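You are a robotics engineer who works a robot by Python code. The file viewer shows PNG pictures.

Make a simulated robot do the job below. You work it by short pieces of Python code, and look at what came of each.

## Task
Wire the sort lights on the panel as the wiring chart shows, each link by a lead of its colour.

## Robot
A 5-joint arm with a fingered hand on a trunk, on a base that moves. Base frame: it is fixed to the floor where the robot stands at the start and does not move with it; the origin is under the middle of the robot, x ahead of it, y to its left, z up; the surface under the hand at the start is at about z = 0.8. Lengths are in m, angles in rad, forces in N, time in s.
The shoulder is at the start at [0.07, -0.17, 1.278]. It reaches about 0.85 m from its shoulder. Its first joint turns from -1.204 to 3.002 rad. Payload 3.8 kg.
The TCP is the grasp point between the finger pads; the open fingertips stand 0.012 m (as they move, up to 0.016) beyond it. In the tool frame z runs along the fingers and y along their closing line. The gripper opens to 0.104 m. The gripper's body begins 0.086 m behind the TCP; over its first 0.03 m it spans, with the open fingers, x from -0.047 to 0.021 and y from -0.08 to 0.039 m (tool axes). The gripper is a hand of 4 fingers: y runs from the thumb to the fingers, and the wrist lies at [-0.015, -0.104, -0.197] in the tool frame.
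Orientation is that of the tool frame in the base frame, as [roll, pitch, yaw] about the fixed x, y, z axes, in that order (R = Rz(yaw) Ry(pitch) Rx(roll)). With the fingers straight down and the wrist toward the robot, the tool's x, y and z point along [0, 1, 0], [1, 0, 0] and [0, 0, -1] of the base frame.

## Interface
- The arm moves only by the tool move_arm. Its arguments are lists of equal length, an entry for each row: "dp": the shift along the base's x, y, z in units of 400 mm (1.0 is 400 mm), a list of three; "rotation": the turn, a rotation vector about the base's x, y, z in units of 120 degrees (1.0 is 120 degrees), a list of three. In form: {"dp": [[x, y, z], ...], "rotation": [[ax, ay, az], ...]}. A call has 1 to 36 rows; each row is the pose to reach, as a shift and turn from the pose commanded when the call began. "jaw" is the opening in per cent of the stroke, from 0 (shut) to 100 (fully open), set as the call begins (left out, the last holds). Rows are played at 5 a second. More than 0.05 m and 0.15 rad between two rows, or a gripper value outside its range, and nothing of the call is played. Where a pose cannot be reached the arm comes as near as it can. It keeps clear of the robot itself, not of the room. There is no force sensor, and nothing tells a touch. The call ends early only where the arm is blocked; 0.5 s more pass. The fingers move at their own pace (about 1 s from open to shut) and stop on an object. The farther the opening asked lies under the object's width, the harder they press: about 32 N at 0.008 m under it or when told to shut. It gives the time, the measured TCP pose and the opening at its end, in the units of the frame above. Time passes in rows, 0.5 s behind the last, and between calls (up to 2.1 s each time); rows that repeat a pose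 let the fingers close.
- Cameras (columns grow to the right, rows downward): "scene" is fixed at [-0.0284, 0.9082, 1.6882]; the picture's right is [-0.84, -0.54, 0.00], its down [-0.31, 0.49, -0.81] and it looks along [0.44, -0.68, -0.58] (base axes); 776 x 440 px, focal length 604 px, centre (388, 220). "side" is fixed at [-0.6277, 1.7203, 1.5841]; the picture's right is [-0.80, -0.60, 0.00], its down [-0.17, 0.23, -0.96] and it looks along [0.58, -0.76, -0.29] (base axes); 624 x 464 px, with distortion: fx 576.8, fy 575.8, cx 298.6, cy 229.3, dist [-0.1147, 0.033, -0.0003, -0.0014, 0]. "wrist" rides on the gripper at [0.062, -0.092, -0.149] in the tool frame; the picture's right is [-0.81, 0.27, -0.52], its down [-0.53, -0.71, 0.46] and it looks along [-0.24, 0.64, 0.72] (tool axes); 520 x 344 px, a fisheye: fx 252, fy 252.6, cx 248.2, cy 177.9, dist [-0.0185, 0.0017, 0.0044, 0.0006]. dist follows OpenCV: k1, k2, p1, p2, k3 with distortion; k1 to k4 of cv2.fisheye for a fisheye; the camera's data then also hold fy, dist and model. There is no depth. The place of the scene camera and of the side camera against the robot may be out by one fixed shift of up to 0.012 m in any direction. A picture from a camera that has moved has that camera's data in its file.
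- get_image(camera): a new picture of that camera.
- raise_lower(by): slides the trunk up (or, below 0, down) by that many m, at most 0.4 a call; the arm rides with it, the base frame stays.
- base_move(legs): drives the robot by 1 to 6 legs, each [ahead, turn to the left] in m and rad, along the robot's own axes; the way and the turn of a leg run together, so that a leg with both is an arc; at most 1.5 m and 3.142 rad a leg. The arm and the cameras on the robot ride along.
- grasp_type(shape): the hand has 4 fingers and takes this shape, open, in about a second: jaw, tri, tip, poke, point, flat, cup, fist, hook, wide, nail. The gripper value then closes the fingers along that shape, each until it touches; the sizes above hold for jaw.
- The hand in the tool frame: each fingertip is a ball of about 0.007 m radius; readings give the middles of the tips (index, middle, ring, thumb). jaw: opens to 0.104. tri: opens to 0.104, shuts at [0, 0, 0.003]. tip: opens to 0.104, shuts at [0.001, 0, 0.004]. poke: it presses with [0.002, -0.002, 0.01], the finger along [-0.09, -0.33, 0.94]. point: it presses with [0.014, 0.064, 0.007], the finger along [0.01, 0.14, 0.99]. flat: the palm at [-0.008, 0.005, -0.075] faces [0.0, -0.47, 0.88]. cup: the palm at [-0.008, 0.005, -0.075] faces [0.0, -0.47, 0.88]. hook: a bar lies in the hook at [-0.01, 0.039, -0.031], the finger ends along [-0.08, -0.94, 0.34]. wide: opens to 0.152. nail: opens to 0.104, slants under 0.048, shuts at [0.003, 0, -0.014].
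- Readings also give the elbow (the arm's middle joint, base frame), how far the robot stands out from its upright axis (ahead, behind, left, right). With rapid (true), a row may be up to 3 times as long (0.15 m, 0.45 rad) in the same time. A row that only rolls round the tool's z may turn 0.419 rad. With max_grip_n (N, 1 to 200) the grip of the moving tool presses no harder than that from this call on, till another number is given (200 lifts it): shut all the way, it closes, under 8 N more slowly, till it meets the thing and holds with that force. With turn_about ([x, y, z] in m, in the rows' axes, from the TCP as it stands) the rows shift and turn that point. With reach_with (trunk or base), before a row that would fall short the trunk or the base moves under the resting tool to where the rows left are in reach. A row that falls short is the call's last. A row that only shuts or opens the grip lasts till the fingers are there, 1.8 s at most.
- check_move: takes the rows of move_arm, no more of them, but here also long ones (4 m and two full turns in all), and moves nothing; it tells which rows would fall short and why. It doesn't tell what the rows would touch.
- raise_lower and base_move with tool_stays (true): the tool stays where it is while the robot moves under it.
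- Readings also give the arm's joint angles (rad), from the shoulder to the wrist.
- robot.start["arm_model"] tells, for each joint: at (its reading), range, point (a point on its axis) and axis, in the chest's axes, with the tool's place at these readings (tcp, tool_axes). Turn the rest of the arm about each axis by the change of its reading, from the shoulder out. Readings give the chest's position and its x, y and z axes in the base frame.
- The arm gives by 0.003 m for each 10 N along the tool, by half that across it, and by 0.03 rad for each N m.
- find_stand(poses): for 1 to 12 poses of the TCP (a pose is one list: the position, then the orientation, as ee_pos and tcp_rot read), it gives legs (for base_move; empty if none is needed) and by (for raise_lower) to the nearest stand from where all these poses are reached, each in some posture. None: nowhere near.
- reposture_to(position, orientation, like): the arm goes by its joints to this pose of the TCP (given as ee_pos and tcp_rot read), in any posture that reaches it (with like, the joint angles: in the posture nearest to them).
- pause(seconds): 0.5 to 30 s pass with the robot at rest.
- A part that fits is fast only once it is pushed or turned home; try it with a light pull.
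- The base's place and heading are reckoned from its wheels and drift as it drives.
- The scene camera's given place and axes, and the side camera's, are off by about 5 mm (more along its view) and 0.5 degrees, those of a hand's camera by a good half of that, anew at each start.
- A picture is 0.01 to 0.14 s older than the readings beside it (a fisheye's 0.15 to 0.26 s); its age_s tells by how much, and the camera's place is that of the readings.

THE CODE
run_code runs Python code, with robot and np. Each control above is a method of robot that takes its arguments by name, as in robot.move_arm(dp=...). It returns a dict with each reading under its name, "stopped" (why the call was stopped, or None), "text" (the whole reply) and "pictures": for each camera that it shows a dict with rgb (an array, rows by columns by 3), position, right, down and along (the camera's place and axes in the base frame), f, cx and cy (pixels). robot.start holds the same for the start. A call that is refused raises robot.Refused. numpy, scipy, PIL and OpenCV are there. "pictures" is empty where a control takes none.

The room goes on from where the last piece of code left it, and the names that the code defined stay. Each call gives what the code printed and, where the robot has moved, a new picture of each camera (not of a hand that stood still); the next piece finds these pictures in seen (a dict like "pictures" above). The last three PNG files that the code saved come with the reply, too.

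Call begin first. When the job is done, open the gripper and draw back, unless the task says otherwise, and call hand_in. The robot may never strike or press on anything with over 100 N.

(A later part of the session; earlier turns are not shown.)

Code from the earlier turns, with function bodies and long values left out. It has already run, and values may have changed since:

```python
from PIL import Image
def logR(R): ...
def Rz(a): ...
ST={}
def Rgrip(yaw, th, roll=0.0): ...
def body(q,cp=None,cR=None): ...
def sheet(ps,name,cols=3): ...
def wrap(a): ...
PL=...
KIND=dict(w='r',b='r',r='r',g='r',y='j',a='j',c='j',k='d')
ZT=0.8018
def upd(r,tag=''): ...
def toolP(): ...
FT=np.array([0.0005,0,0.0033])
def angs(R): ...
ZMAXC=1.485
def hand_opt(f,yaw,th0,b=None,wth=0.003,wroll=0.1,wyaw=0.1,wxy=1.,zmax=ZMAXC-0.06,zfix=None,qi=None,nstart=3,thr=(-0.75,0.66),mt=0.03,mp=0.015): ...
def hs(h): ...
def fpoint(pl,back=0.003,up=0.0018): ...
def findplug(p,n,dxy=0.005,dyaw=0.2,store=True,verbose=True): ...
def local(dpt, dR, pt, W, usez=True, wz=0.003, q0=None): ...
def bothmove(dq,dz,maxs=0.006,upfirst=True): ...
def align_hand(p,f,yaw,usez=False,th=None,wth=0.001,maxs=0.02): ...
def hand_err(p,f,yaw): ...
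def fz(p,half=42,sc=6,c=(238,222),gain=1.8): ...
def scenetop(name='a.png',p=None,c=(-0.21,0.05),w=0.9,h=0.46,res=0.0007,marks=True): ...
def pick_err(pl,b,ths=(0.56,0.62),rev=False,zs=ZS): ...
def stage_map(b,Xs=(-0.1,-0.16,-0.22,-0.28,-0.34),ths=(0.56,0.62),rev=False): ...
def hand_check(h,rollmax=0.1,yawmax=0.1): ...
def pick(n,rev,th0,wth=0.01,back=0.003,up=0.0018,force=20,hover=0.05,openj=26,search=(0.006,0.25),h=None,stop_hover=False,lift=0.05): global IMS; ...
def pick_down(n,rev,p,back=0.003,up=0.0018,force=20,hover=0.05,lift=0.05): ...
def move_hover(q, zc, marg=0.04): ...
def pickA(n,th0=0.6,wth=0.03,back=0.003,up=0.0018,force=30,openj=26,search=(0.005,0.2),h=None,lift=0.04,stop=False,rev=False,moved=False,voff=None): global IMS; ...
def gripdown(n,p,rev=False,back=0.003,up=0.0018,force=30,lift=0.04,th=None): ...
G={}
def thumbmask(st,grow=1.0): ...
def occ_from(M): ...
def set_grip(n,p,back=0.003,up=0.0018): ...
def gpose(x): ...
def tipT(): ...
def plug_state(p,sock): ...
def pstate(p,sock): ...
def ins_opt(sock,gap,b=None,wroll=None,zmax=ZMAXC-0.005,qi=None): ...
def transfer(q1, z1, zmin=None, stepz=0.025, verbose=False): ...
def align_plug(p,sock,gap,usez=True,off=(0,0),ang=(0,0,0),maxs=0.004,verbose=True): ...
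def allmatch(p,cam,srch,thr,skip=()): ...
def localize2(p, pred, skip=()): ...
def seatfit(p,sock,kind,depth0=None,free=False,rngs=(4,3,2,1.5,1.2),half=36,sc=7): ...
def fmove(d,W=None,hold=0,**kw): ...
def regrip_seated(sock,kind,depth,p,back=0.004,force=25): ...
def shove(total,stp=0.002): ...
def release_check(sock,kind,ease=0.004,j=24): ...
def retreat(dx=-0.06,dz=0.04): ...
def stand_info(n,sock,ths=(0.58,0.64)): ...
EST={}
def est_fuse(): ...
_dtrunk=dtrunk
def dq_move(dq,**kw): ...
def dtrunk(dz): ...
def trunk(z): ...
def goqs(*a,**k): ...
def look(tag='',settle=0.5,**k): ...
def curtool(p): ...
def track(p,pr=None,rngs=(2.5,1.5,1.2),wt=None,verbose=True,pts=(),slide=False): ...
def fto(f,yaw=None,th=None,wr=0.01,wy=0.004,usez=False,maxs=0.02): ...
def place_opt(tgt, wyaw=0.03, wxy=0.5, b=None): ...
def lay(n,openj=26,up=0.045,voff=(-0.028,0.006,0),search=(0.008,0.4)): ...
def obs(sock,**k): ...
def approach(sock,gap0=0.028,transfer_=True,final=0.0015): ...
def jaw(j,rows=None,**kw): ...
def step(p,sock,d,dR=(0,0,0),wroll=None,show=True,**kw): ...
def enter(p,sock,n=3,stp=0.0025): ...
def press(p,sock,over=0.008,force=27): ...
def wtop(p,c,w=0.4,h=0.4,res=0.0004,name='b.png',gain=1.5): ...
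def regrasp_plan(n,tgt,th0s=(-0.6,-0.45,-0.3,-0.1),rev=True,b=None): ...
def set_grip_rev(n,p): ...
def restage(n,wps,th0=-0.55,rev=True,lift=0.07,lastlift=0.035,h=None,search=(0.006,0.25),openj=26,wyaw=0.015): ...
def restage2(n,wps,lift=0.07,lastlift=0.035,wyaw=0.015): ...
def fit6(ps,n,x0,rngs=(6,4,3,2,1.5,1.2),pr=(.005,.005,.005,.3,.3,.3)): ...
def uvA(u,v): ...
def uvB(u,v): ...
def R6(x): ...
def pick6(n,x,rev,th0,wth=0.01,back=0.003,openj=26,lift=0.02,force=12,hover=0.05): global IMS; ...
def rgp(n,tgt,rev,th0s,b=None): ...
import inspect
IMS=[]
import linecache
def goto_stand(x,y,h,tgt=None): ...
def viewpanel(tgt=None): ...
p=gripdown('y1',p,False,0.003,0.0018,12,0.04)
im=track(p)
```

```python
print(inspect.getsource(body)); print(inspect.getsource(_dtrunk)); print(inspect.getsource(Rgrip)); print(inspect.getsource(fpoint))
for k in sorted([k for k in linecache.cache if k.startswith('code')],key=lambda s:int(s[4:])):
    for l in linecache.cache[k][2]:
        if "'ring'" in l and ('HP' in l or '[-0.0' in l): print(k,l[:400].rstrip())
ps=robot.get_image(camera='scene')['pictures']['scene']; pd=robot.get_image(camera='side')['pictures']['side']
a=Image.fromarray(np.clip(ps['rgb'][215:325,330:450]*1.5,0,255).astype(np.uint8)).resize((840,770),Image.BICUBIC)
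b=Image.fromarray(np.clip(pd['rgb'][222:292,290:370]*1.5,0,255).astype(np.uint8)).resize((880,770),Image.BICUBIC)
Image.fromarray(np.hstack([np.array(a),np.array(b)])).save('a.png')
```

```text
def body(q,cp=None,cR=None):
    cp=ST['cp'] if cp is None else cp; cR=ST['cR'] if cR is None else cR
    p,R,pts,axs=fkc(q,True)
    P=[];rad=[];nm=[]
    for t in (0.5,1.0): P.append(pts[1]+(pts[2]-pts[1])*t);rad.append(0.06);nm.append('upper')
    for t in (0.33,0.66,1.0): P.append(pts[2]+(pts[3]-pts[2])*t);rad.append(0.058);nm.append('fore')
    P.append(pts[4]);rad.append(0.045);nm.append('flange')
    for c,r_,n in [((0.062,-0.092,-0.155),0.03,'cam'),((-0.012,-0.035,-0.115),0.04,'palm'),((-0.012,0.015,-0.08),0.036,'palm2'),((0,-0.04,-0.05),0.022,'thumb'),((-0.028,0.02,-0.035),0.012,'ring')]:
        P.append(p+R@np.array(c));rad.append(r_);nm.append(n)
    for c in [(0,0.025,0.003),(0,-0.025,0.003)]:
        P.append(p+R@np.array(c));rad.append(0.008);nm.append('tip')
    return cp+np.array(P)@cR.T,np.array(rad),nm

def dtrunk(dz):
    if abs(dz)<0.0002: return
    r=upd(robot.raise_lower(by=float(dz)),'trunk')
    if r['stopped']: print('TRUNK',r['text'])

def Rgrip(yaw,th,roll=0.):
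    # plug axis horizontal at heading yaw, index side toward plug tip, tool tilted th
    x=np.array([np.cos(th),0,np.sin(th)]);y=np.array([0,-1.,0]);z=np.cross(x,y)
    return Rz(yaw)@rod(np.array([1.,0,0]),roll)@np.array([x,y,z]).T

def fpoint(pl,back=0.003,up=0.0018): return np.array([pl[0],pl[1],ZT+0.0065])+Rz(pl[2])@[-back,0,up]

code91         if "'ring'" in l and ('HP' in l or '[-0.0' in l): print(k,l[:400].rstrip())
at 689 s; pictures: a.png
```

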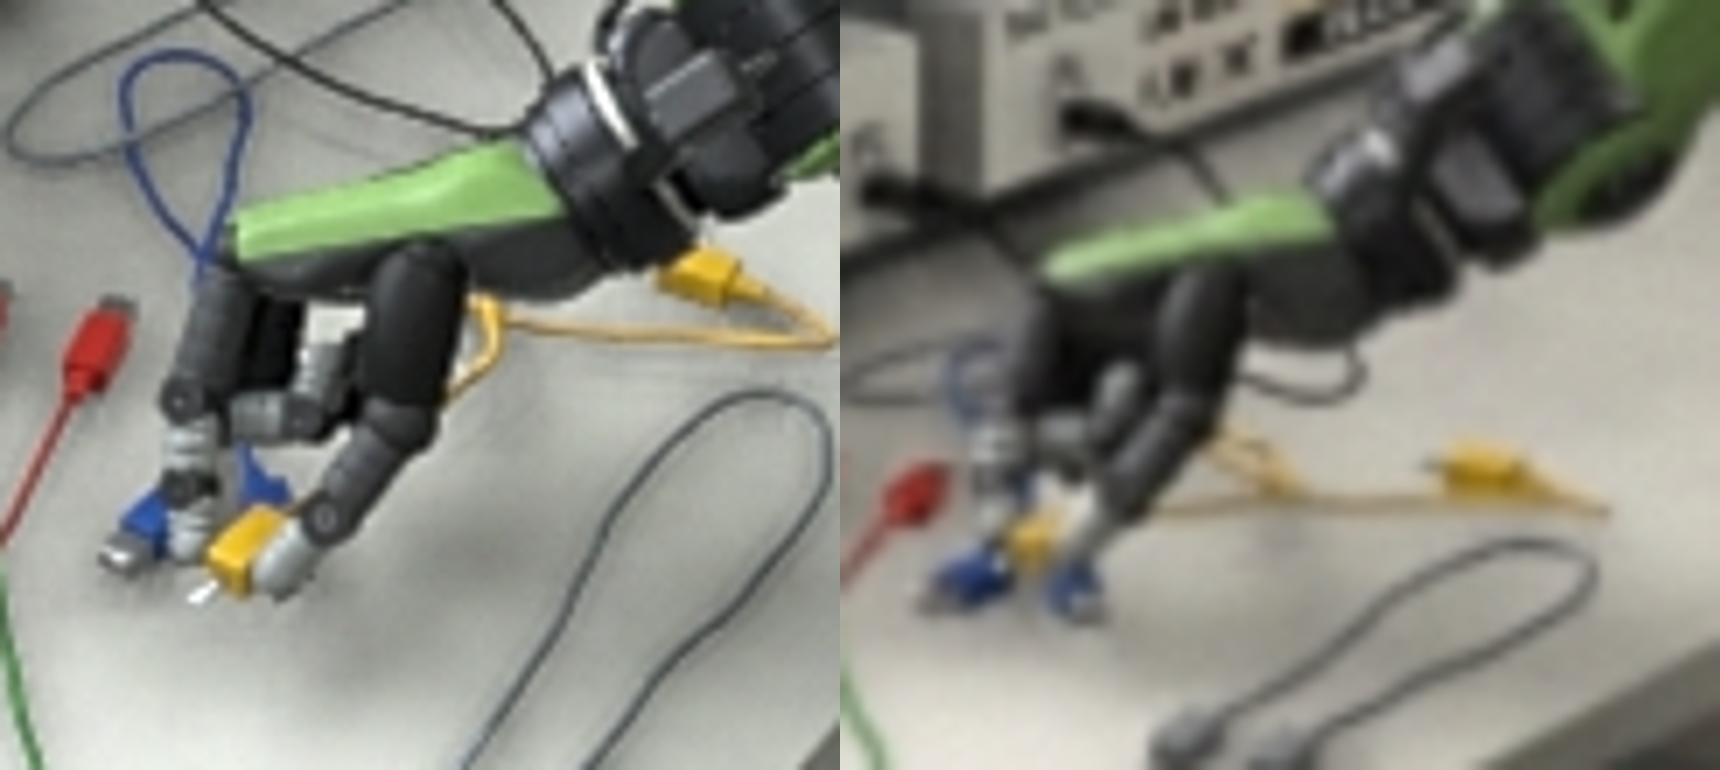

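```python
def _dtrunk(dz):
    if abs(dz)<0.0002: return
    r=upd(robot.raise_lower(by=float(dz)),'trunk')
    if r['stopped']: EST.clear(); raise Exception('TRUNK blocked '+r['text'])
HSPH=[((-0.028,0.02,-0.035),0.012,'ring'),((-0.028,0.035,-0.05),0.012,'ring2'),((-0.028,0.0,-0.04),0.010,'ring3'),((-0.011,0.02,-0.03),0.011,'mid')]
def plugclear(f,R,n,openw=0.027):
    # clearance of the fingers to the table and to the other plugs that lie on it
    p=f-R@FT; S=[(p+R@np.array(c),r_,nm) for c,r_,nm in HSPH]
    for s in (1,-1):
        S.append((f+R@[0,s*(openw/2+0.007),0],0.0075,'tip')); S.append((f+R@[0,s*(openw/2+0.015),-0.018],0.009,'tip2'))
    out=[(round(min(c[2]-r_-ZT for c,r_,nm in S if nm[:3]!='tip')*1000),'table')]
    for m,a in PL.items():
        if m==n: continue
        best=(9,'')
        for c,r_,nm in S:
            v=Rz(-a[2])@(c-[a[0],a[1],ZT+0.0065]); d=np.linalg.norm(v-np.clip(v,[-0.018,-0.007,-0.0065],[0.025,0.007,0.0065]))-r_
            if d<best[0]: best=(d,nm)
        if best[0]<0.012: out.append((round(best[0]*1000),m+':'+best[1]))
    return sorted(out)
def gripdown(n,p,rev=False,back=0.003,up=0.0018,force=12,lift=0.04,th=0.62,thmax=0.68,minclr=1):
    f=fpoint(PL[n],back,up);yw=PL[n][2]+(np.pi if rev else 0)
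    h=hand_opt(f,yw,th,wth=0.03 if not rev else 0.01,zmax=ZMAXC-0.04,qi=ST['q']); print('replan',hs(h)); hand_check(h)
    cl=plugclear(f,h['R'],n,ST['r']['grip_width']); print('clear',cl)
    if cl[0][0]<minclr: raise Exception('fingers would touch '+str(cl))
    dq=h['q']-ST['q']; dz=h['zc']+0.04-ST['cp'][2]
    if dz>0: dtrunk(dz)
    if abs(dz)>0.03: 
        if dz>0: trunk(ST['cp'][2]-dz); 
        bothmove(dq,dz,0.015)
    else:
        dq_move(dq)
        if dz<0: dtrunk(dz)
    p=look(verbose=False); hz=(p['tp']+p['tR']@FT-f)[2]
    align_hand(p,f+[0,0,hz],yw,wth=0.015); dtrunk(0.02-hz)
    for i in range(3):
        p=look(verbose=False); print(hand_err(p,f,yw)); tp,tR=curtool(p); e=tp+tR@FT-f
        if np.hypot(*e[:2])<0.0008 or i==2: break
        align_hand(p,f+[0,0,0.02],yw,wth=0.015)
    if np.hypot(*e[:2])>0.003: raise Exception('not centred')
    if angs(tR)[1]>thmax: raise Exception('tilt too large')
    dtrunk(-e[2]); p=look(verbose=False); print(hand_err(p,f,yw)); IMS.append(findplug(p,n,0,0,store=False)); ST['op']=p
    r=jaw(0,max_grip_n=force); print('grip',r['grip_width'],r['fingertips'][0],r['fingertips'][3]); p=look(verbose=False); ST['gp']=p; IMS.append(fz(p))
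    if not rev: IMS.append(findplug(p,n,0.002,0.1))
    if lift: dtrunk(lift); p=look(verbose=False); IMS.append(fz(p)); print('grip',ST['r']['grip_width'])
    sheet(IMS,'a.png'); return p
def gripdown(n,p,rev=False,back=0.003,up=0.0018,force=12,lift=0.04,th=0.62,thmax=0.68,minclr=1):
    f=fpoint(PL[n],back,up);yw=PL[n][2]+(np.pi if rev else 0)
    h=hand_opt(f,yw,th,wth=0.03 if not rev else 0.01,zmax=ZMAXC-0.04,qi=ST['q']); print('replan',hs(h)); hand_check(h)
    cl=plugclear(f,h['R'],n,ST['r']['grip_width']); print('clear',cl)
    if cl[0][0]<minclr: raise Exception('fingers would touch '+str(cl))
    bothmove(h['q']-ST['q'],h['zc']+0.04-ST['cp'][2],0.012)
    p=look(verbose=False); hz=(p['tp']+p['tR']@FT-f)[2]
    align_hand(p,f+[0,0,hz],yw,wth=0.015); dtrunk(0.02-hz)
    for i in range(3):
        p=look(verbose=False); print(hand_err(p,f,yw)); tp,tR=curtool(p); e=tp+tR@FT-f
        if np.hypot(*e[:2])<0.0008 or i==2: break
        align_hand(p,f+[0,0,0.02],yw,wth=0.015)
    if np.hypot(*e[:2])>0.003: raise Exception('not centred')
    if angs(tR)[1]>thmax: raise Exception('tilt too large')
    dtrunk(-e[2]); p=look(verbose=False); print(hand_err(p,f,yw)); IMS.append(findplug(p,n,0,0,store=False)); ST['op']=p
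    r=jaw(0,max_grip_n=force); print('grip',r['grip_width'],r['fingertips'][0],r['fingertips'][3]); p=look(verbose=False); ST['gp']=p; IMS.append(fz(p))
    if not rev: IMS.append(findplug(p,n,0.002,0.1))
    if lift: dtrunk(lift); p=look(verbose=False); IMS.append(fz(p)); print('grip',ST['r']['grip_width'])
    sheet(IMS,'a.png'); return p
def nomgrip(n,th,back=0.003,up=0.0018,rev=False):
    R0=Rgrip(np.pi if rev else 0,th).T; G.clear(); G.update(n=n,kind=KIND[n[0]],R0=R0,t0=FT-R0@[-back,0,up],x=np.zeros(6)); G['piv']=G['R0'].T@(FT-G['t0']); G['R'],G['t']=G['R0'],G['t0']
p=look(); nomgrip('y1',0.75,back=-0.002)
im=track(p,pr=np.array([0.004,0.002,0.002,0.1,0.1,0.1]),rngs=(6,4,3,2,1.5)); sheet([im],'a.png',1)
print(G['R'].T@(FT-G['t']),angs(G['R'].T))
```

```text
loc n=22 med=0.05 max=0.11 dcam [-0.4  0.2  0.9] seg [-0.7677 -0.0356  0.0452]
  inhand d(mm) [-6.   1.5 -1.7] rot(deg r,p,y) [ 2.1 -0.7 -5.8] q 0.51
[ 0.0082 -0.0008  0.0034] (np.float64(0.1022715161497222), np.float64(0.7367138445909567), np.float64(-0.03523353270830011))
at 690 s; pictures: scene, wrist, side, a.png
```

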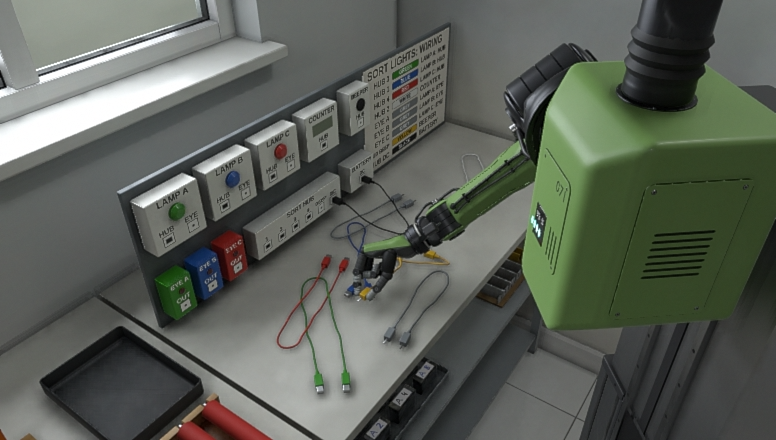

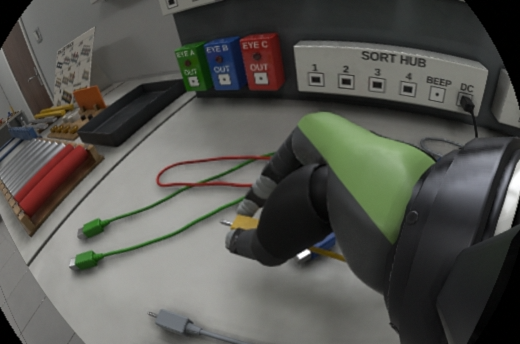

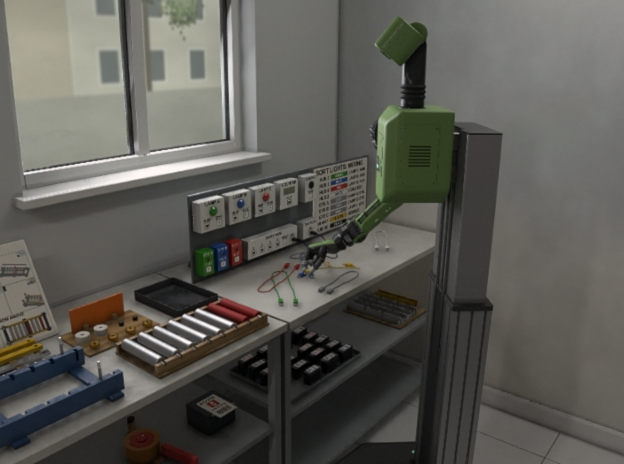

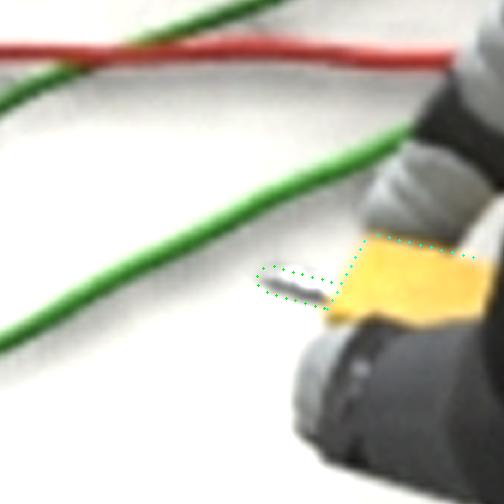

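```python
tgt=(-0.297,0.185,1.72)
for t in [tgt,(-0.29,0.2,1.72),(-0.3,0.165,1.72)]:
    print(t,plugclear(fpoint(t),Rgrip(t[2],0.62),'y1'),plugclear(fpoint(t,-0.008),Rgrip(t[2]+0.1,0.66),'y1'))
Rp=Rz(tgt[2]); R=Rp@G['R'].T; f=np.array([tgt[0],tgt[1],ZT+0.0065])+R@(FT-G['t']); y_,t_,r_=angs(R)
g=hand_opt(f,y_,0.66,wth=0.03,wroll=0.05,wyaw=0.03,wxy=0.5,zmax=ZMAXC-0.045,qi=ST['q']); print(hs(g))
transfer(g['q'],g['zc']+0.035)
IMS=[]; p=lay('y1',search=(0.012,0.4)); sheet(IMS,'a.png',1)
```

```text
(-0.297, 0.185, 1.72) [(8, 'a1:tip2'), (10, 'b1:ring'), (11, 'table')] [(9, 'a1:tip2'), (9, 'table')]
(-0.29, 0.2, 1.72) [(11, 'table')] [(9, 'table')]
(-0.3, 0.165, 1.72) [(2, 'b1:ring'), (9, 'a1:tip'), (11, 'table')] [(6, 'b1:ring'), (7, 'a1:tip2'), (9, 'table')]
q [-0.81  0.97  1.65  0.13  1.73] zc 1.323 err [-0. -0.  0.] dyaw -0.00 th 0.66 roll -0.00
loc n=22 med=0.05 max=0.22 dcam [-0.3  0.9  0.4] seg [-0.7674 -0.0355  0.0455]
y1 [-0.2964  0.1832  1.6871] moved [-0.7 -1.3 -1.8] score 6.6 q 0.58
at 701 s; pictures: scene, wrist, side, a.png
```

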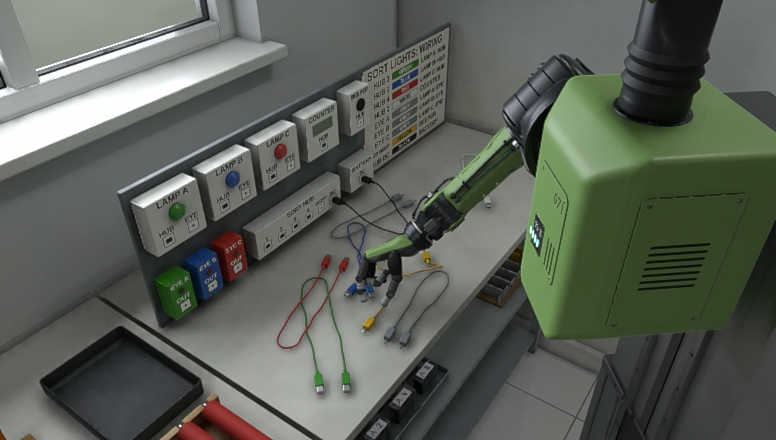

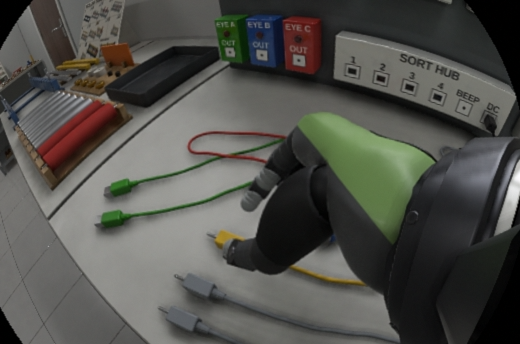

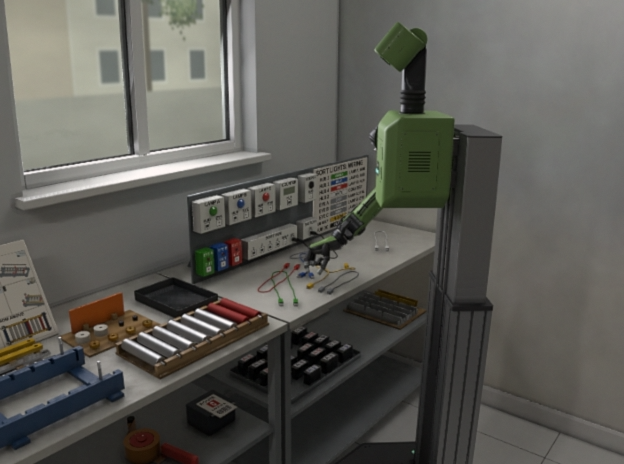

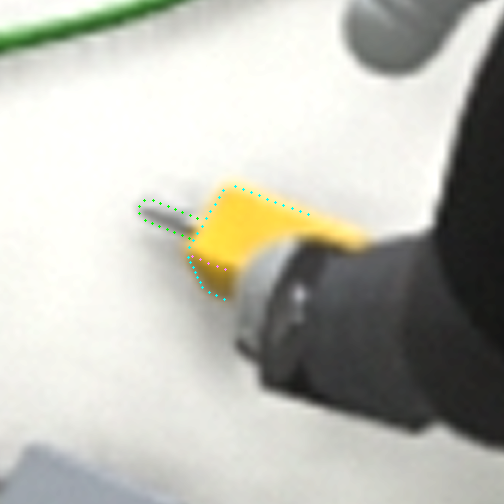

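```python
def pickI(n,th0=0.62,search=(0.006,0.25),lift=0.04,**k):
    p=pickA(n,th0=th0,force=12,lift=lift,search=search,**k); set_grip(n,ST['gp']); IMS.append(track(p)); print('skew %.3f'%np.arcsin(G['R'][1,0]),'pinch',(G['R'].T@(FT-G['t'])*1000).round(1),'th %.2f'%angs(G['R'].T)[1]); sheet(IMS,'a.png'); return p
p=pickI('y1')
```

```text
pick y1 q [-0.75  0.83  1.58  0.05  1.66] zc 1.358 err [-0. -0.  0.] dyaw -0.00 th 0.62 roll -0.00
loc n=22 med=0.05 max=0.16 dcam [ 0.8 -0.4 -0.1] seg [-0.7674 -0.0355  0.0456]
y1 [-0.2966  0.1834  1.6588] moved [-0.2  0.2 -1.6] score 10.6 q 0.59
replan q [-0.73  0.8   1.56  0.04  1.65] zc 1.366 err [-0. -0.  0.] dyaw -0.00 th 0.62 roll -0.00
clear [(6, 'a1:tip2'), (10, 'b1:ring'), (11, 'table')]
  align d [-1.1  0.4  0. ] dR [-0.  1. -5.] dz 0.0 left [ 3. -2.  2.]
err(along,left,up) [-0.6 -0.9 19.8] dyaw -0.002 th 0.62 roll -0.000
  align d [-0.9  0.5  0.2] dR [-0.  0.  2.] dz 0.0 left [-0.  0. -0.]
err(along,left,up) [ 0.3 -0.2 20. ] dyaw -0.002 th 0.62 roll -0.000
err(along,left,up) [ 0.3 -0.   0.4] dyaw -0.003 th 0.62 roll -0.002
y1 [-0.2964  0.1834  1.7066] moved [ 0.2 -0.1  2.7] score 0.0 q 0.54
grip 0.0117 [0.0017, 0.0109, 0.0042] [-0.0001, -0.0134, 0.0013]
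y1 [-0.2979  0.1844  1.7643] moved [-1.2  0.9  6. ] score 6.7 q 0.58
grip 0.0121
grip: pinch in plug frame [-3.8 -0.6  2.2] yaw in hand 0.109 q 0.66
  inhand d(mm) [ 0.3 -0.   0. ] rot(deg r,p,y) [ 0.  -1.5 -0.4] q 0.64
skew -0.102 pinch [-4.  -0.5  2.1] th 0.60
at 715 s; pictures: scene, wrist, side, a.png
```

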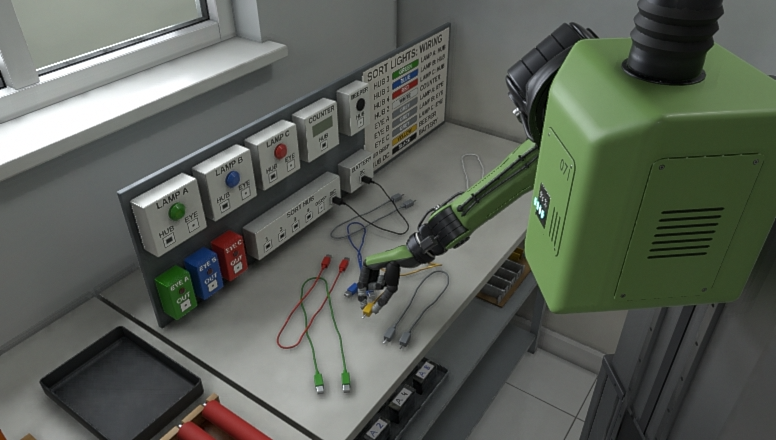

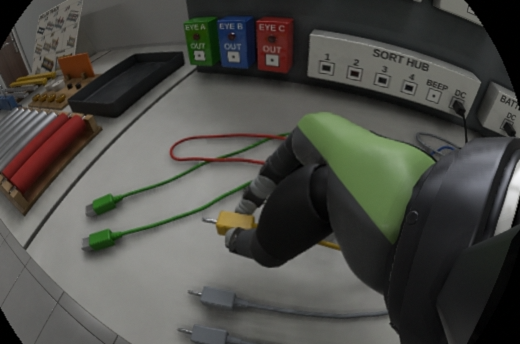

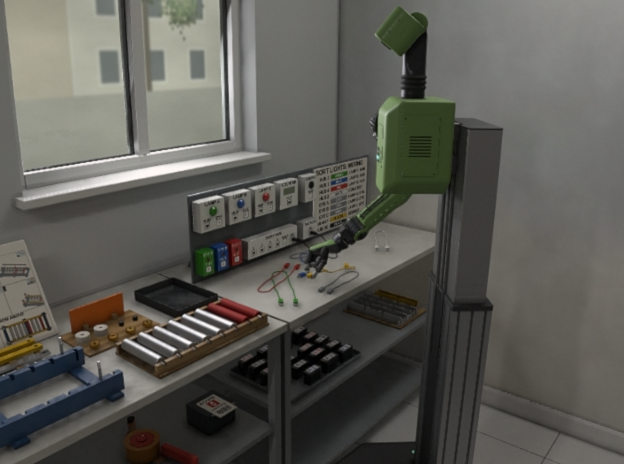

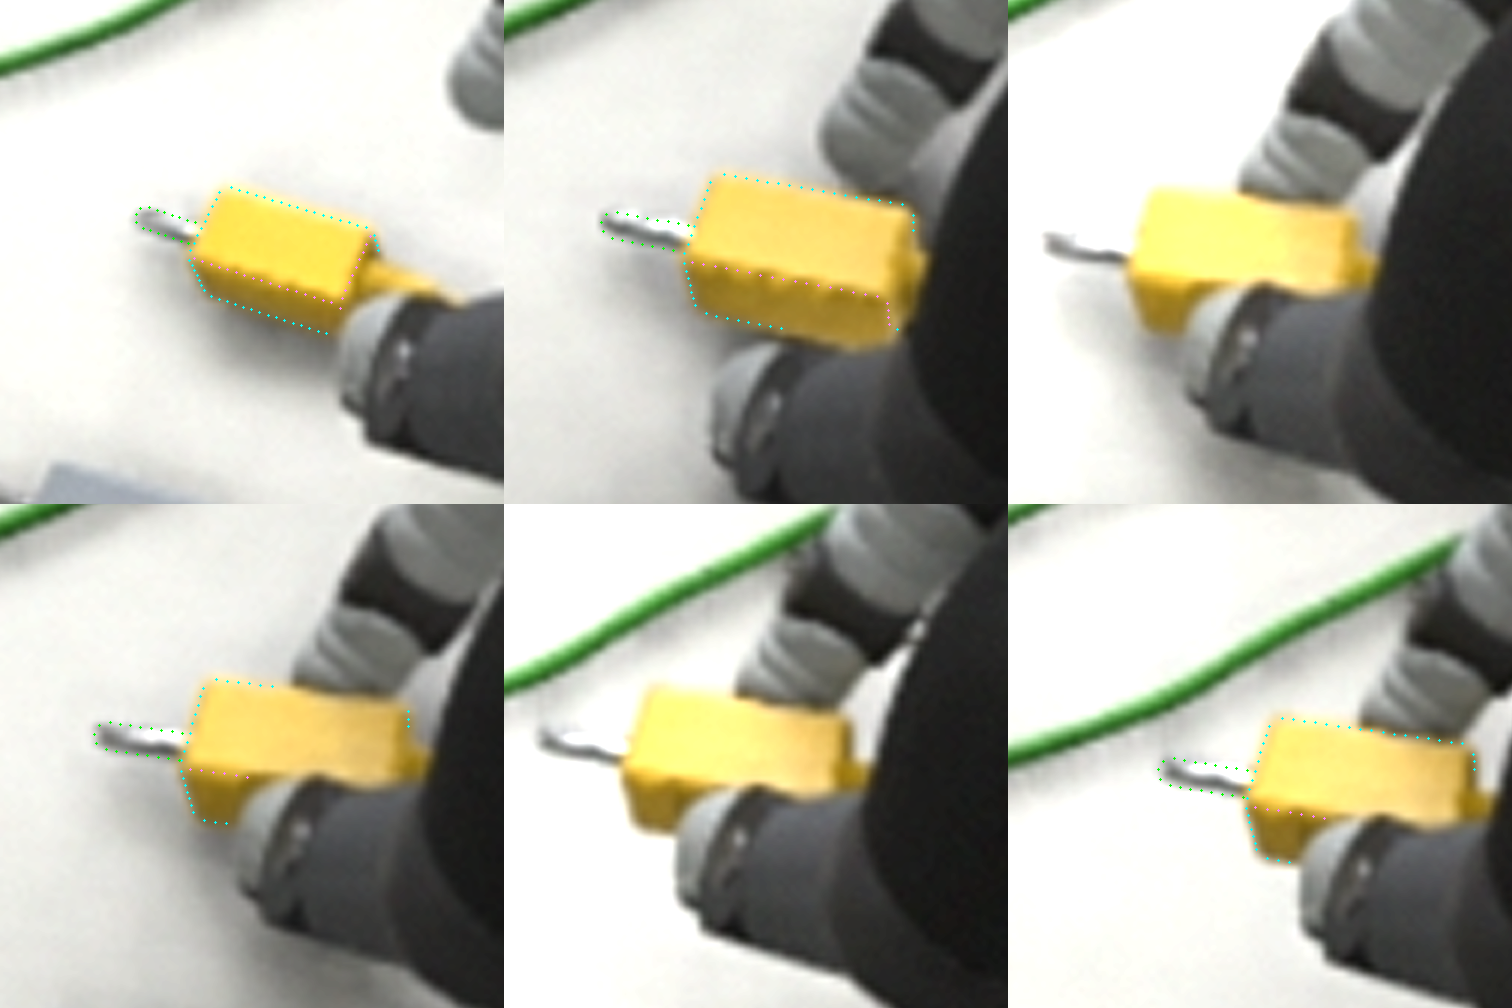

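```python
def closeon(n,rev=False,back=0.003,up=0.0018,force=12,lift=0.04,bias=0.03,thmax=0.69):
    # hand stands open round the plug: refit, square up, close
    for i in range(2):
        p=look(verbose=False)
        if not rev:
            old=np.array(PL[n]); im=findplug(p,n,0,0); 
            if np.abs((np.array(PL[n])-old)/[0.003,0.003,0.12]).max()>1: print('refit rejected'); PL[n]=list(old)
        else: im=findplug(p,n,0,0,store=False)
        f=fpoint(PL[n],back,up); yw=PL[n][2]+(np.pi if rev else bias); print(hand_err(p,f,yw))
        e=p['tp']+p['tR']@FT-f; dy=wrap(angs(p['tR'])[0]-yw)
        if rev or i==1 or (abs(dy)<0.015 and np.hypot(*e[:2])<0.001): break
        dq,dz,er,ep=local(-e,logR(Rgrip(yw,angs(p['tR'])[1])@p['tR'].T),FT,np.diag([0.02,0.04,0.05])@Rz(-yw),True,wz=0.01)
        print('  square: dz %.1f left'%(dz*1000),(Rz(-yw)@er).round(3)); bothmove(dq,dz,0.005)
    if angs(p['tR'])[1]>thmax: raise Exception('tilt too large')
    IMS.append(im); ST['op']=p
    r=jaw(0,max_grip_n=force); print('grip',r['grip_width'],r['fingertips'][0],r['fingertips'][3]); p=look(verbose=False); ST['gp']=p
    IMS.append(fz(p) if rev else findplug(p,n,0.002,0.1))
    if lift: dtrunk(lift); p=look(verbose=False); print('grip',ST['r']['grip_width'])
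    if rev: IMS.append(fz(p))
    sheet(IMS,'a.png',len(IMS) if len(IMS)<=4 else 3); return p
def gripdown(n,p,rev=False,back=0.003,up=0.0018,force=12,lift=0.04,th=0.62,thmax=0.68,minclr=1,bias=0.03):
    f=fpoint(PL[n],back,up);yw=PL[n][2]+(np.pi if rev else bias)
    h=hand_opt(f,yw,th,wth=0.03 if not rev else 0.01,zmax=ZMAXC-0.04,qi=ST['q']); print('replan',hs(h)); hand_check(h)
    cl=plugclear(f,h['R'],n,ST['r']['grip_width']); print('clear',cl)
    if cl[0][0]<minclr: raise Exception('fingers would touch '+str(cl))
    bothmove(h['q']-ST['q'],h['zc']+0.04-ST['cp'][2],0.012)
    p=look(verbose=False); hz=(p['tp']+p['tR']@FT-f)[2]
    align_hand(p,f+[0,0,hz],yw,wth=0.015); dtrunk(0.02-hz)
    for i in range(3):
        p=look(verbose=False); tp,tR=curtool(p); e=tp+tR@FT-f
        if np.hypot(*e[:2])<0.0012 or i==2: break
        align_hand(p,f+[0,0,0.02],yw,wth=0.015)
    print(hand_err(p,f,yw))
    if np.hypot(*e[:2])>0.003: raise Exception('not centred')
    if angs(tR)[1]>thmax: raise Exception('tilt too large')
    dtrunk(-e[2]); return closeon(n,rev,back,up,force,lift,bias)
def gripinfo(n,p):
    set_grip(n,ST['gp']); IMS.append(track(p)); print('skew %.3f'%np.arcsin(G['R'][1,0]),'pinch',(G['R'].T@(FT-G['t'])*1000).round(1),'th %.2f'%angs(G['R'].T)[1]); sheet(IMS,'a.png',len(IMS) if len(IMS)<=4 else 3)
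def pickI(n,th0=0.62,search=(0.006,0.25),lift=0.04,**k):
    p=pickA(n,th0=th0,force=12,lift=lift,search=search,**k); gripinfo(n,p); return p
def regrip_here(n):
    global IMS
    IMS=[]; p=look(verbose=False); dtrunk(ZT+0.0085-(p['tp']+p['tR']@FT)[2]); p=look(verbose=False)
    c=p['tp']+p['tR']@G['t']; d=(p['tR']@G['R'])[:,0]; PL[n]=[c[0],c[1],np.arctan2(d[1],d[0])]
    jaw(26); p=look(verbose=False); findplug(p,n,0.003,0.15); p=closeon(n); gripinfo(n,p); return p
p=regrip_here('y1')
```

```text
y1 [-0.2979  0.184   1.7058] moved [-0.3 -0.5 -3.1] score 9.5 q 0.56
y1 [-0.2978  0.184   1.7017] moved [ 0.   0.  -0.2] score 0.0 q 0.58
err(along,left,up) [-0.6 -1.   0.6] dyaw -0.075 th 0.62 roll -0.000
  square: dz -18.6 left [-0.001  0.    -0.   ]
y1 [-0.2977  0.1838  1.7104] moved [ 0.1 -0.2  0.5] score 0.0 q 0.48
err(along,left,up) [0.2 0.8 0.3] dyaw -0.009 th 0.62 roll -0.002
grip 0.0104 [0.0008, 0.011, 0.0044] [0.0008, -0.0142, 0.0031]
y1 [-0.3002  0.1839  1.7363] moved [-2.5  0.1  1.5] score 6.7 q 0.50
grip 0.01
grip: pinch in plug frame [-3.4 -1.7  1.5] yaw in hand 0.002 q 0.59
  inhand d(mm) [-0.7 -0.1  0. ] rot(deg r,p,y) [0.1 3.6 0.4] q 0.63
skew -0.009 pinch [-2.7 -1.6  1.6] th 0.69
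at 729 s; pictures: scene, wrist, side, a.png
```

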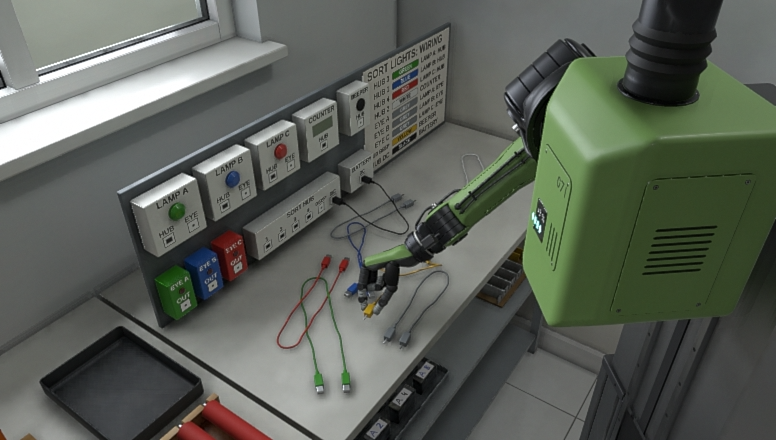

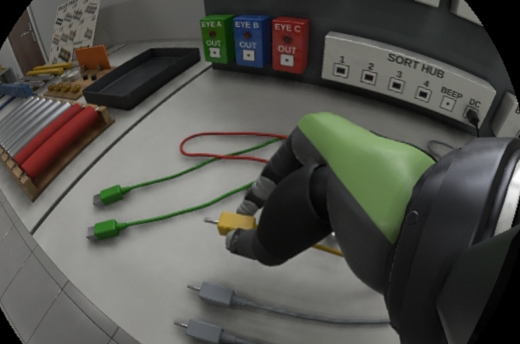

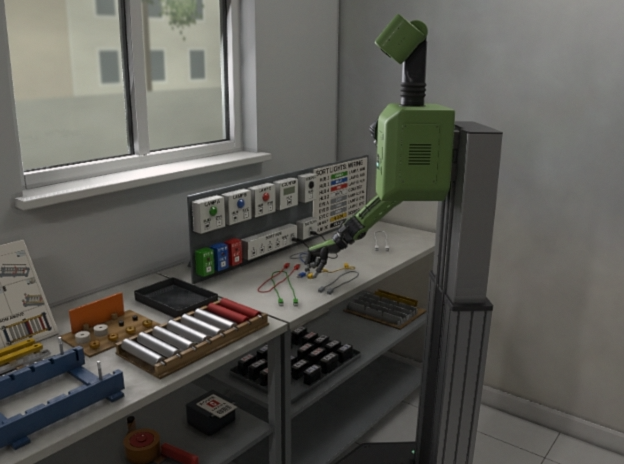

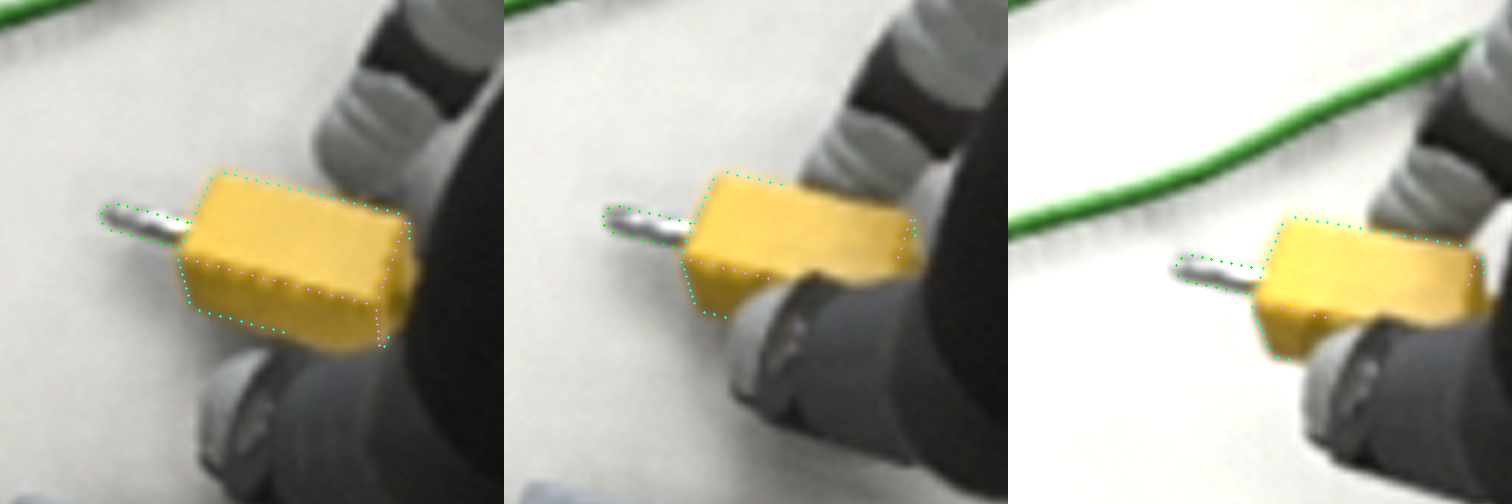

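```python
IMS=[]
dtrunk(0.04)
q1,z1=ins_opt('HB',0.06); transfer(q1,z1+0.04,verbose=True)
p=obs('HB'); scenetop('b.png'); sheet(IMS,'a.png',1)
```

```text
ins HB q [-0.31  0.93  1.35 -1.18  2.77] zc 1.342 err [-0.  0.  0.] [0. 0. 0.] [(0.057, 'ring'), (0.101, 'thumb'), (0.656, 'upper')]
    [-0.228  0.115  0.894]
    [-0.159  0.043  0.903]
    [-0.09  -0.028  0.911]
  inhand d(mm) [-1.1  0.6 -0.1] rot(deg r,p,y) [-0.2 -0.   0.1] q 0.47
tip(x,y,z) [-60.68   0.36  41.91]  roll,pitch,yaw [-0.4 -3.4 -0.1] n 15
at 741 s; pictures: scene, wrist, side, b.png, a.png
```

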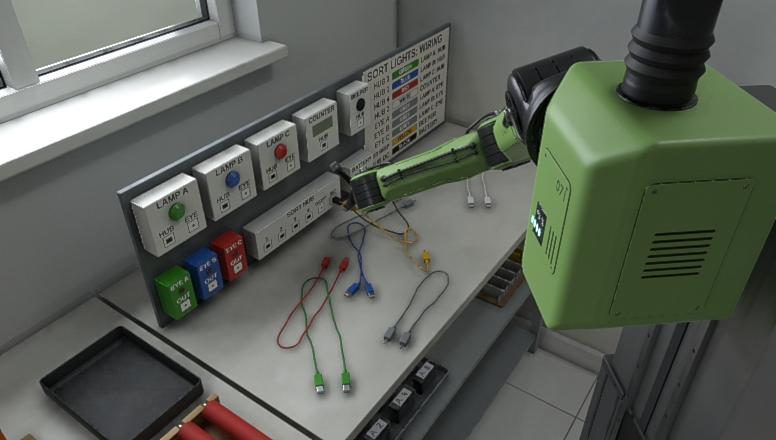

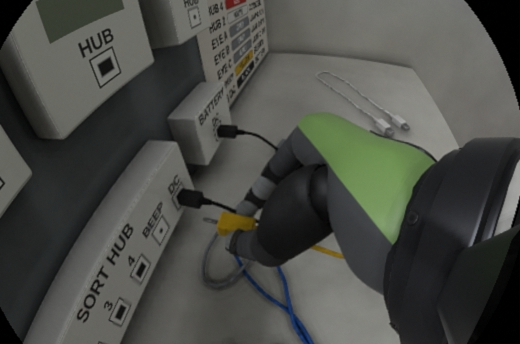

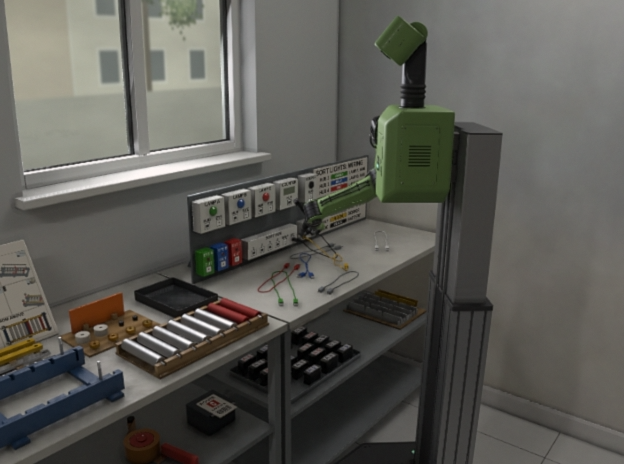

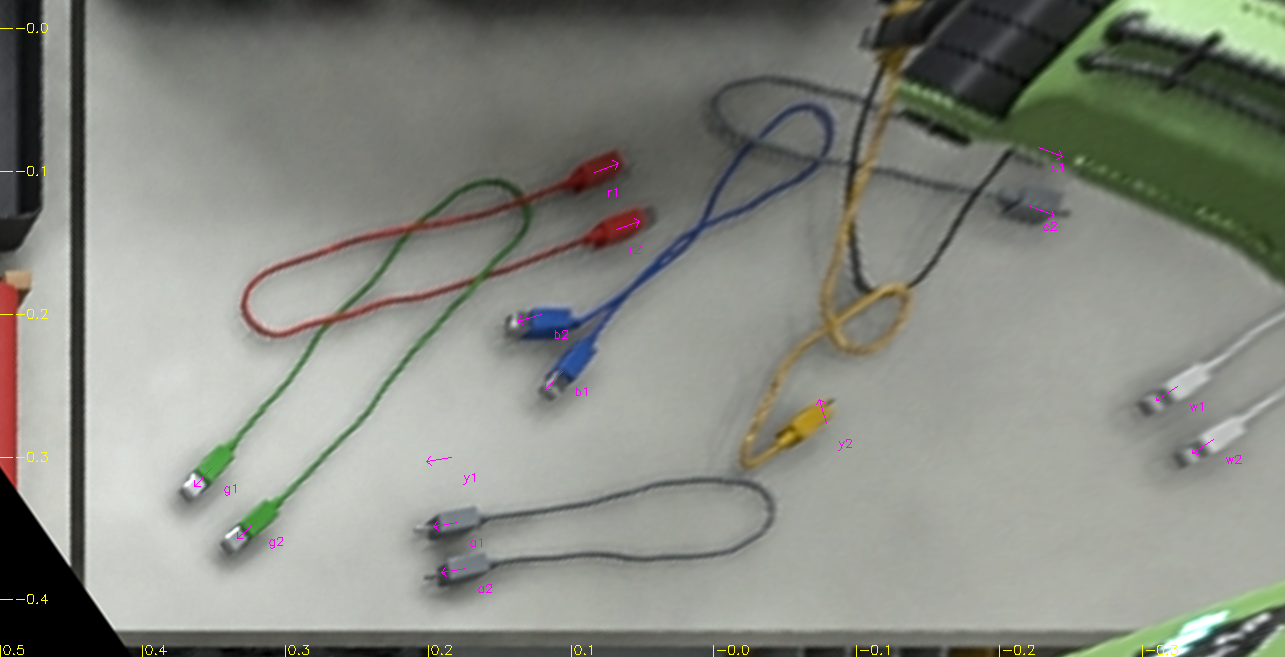

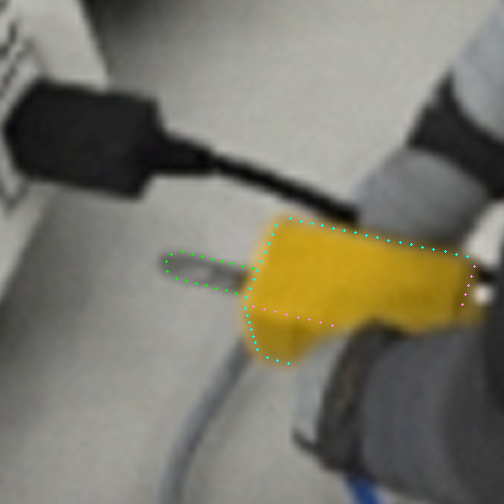

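```python
IMS=[]; p=approach('HB'); sheet(IMS[-3:],'a.png',3)
```

```text
ins HB q [-0.11  0.86  1.12 -1.09  2.56] zc 1.360 err [-0.  0. -0.] [-0. -0. -0.] [(0.06, 'ring'), (0.067, 'thumb'), (0.661, 'palm2')]
  inhand d(mm) [-0.5  0.5 -0.1] rot(deg r,p,y) [-0.1 -1.4 -0.7] q 0.58
tip(x,y,z) [-28.29  -1.69  -0.03]  roll,pitch,yaw [ 0.5 -1.2 -0.8] n 11
  move [16.3  1.7  0. ] dz -3.2 left deg [0. 0. 0.]
  inhand d(mm) [-0.4  0.4 -0.1] rot(deg r,p,y) [-0.2 -1.2 -0.5] q 0.51
tip(x,y,z) [-12.58  -1.    -0.81]  roll,pitch,yaw [-0.2  0.1 -0. ] n 8
  move [8.6 1.  0.8] dz 0.0 left deg [0.4 0.  0. ]
  inhand d(mm) [-0.1  0.4 -0.1] rot(deg r,p,y) [-0.4 -0.4 -0.6] q 0.50
tip(x,y,z) [-4.2   0.61 -0.09]  roll,pitch,yaw [ 0.2  0.9 -0.1] n 7
  move [ 2.7 -0.6  0.1] dz 0.0 left deg [0.8 0.  0. ]
  inhand d(mm) [-0.4  0.6 -0.1] rot(deg r,p,y) [-0.2 -1.4 -0.1] q 0.60
tip(x,y,z) [-1.31  0.62  0.89]  roll,pitch,yaw [ 1.  -0.9  0.4] n 5
  move [-0.2 -0.6 -0.9] dz 0.0 left deg [0.6 0.  0. ]
  inhand d(mm) [-0.4  0.6 -0.1] rot(deg r,p,y) [-0.1 -1.2  0. ] q 0.60
tip(x,y,z) [-1.24  0.02  0.05]  roll,pitch,yaw [ 0.6 -0.1  0.5] n 6
at 750 s; pictures: scene, wrist, side, a.png
```

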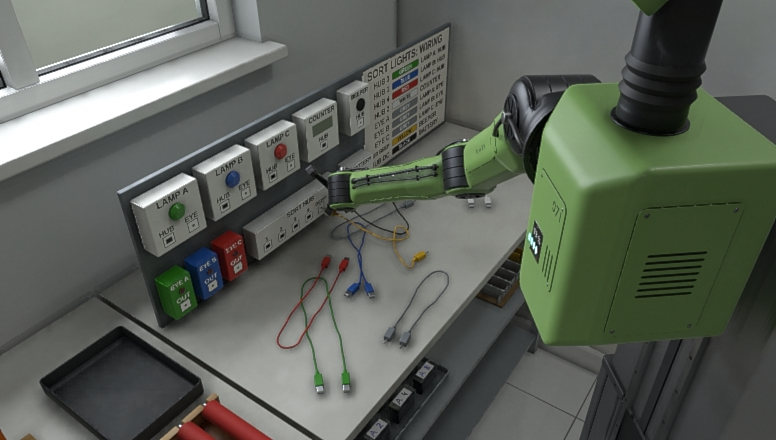

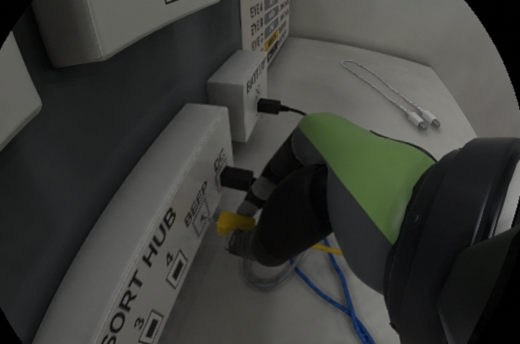

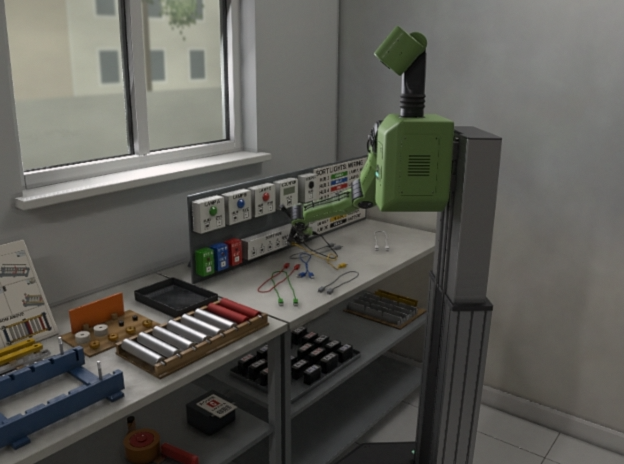

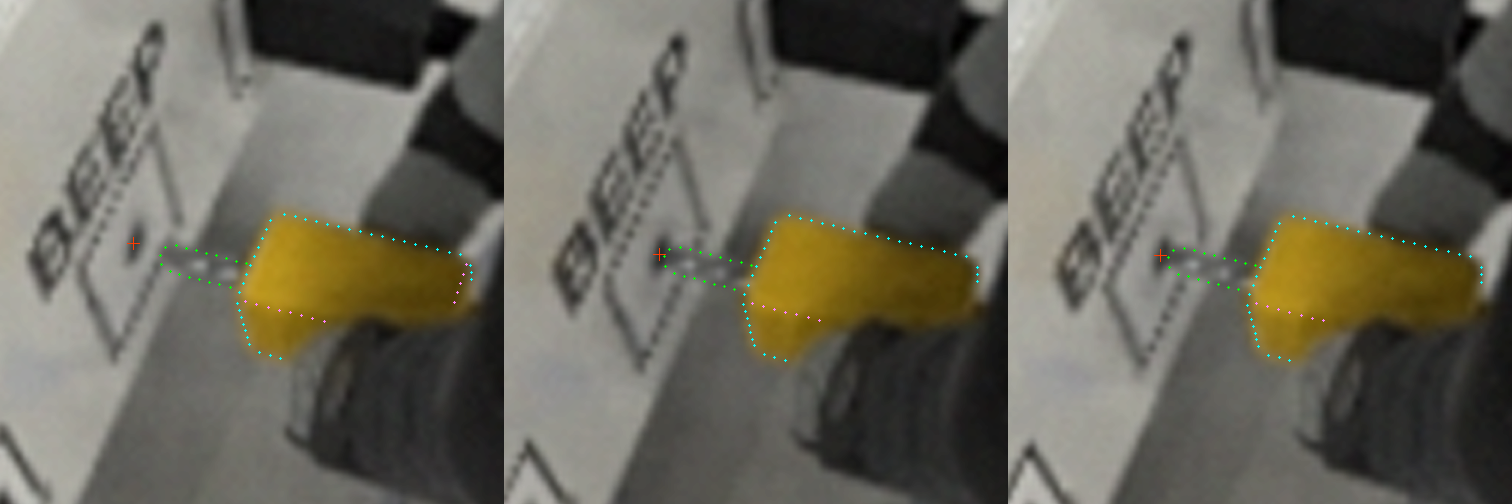

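```python
IMS=[]; p,ok=enter(p,'HB'); print(ok); sheet(IMS,'a.png',3)
```

```text
cmd 1.3 n 6 lag [-0.4  0.1 -0.3] | inhand [-0. -0. -0.] [-0.1  0.4 -0.3] q 0.51 | tip(x,y,z) [ 0.8  -0.07 -0.45]  roll,pitch,yaw [0.7 0.3 0.3]
cmd 3.8 n 7 lag [-0.2 -0.2 -0.4] | inhand [-0.3  0.1 -0. ] [-0.1 -0.3 -0.3] q 0.58 | tip(x,y,z) [ 2.88 -0.16 -0.5 ]  roll,pitch,yaw [ 1.  -0.4  0.1]
cmd 6.3 n 5 lag [-1.   0.  -0.2] | inhand [-0.7 -0.2  0. ] [ 0.2 -0.3  0.1] q 0.53 | tip(x,y,z) [ 3.95 -0.2  -0.67]  roll,pitch,yaw [ 1.3 -0.2  0.4]
True
at 753 s; pictures: scene, wrist, side, a.png
```

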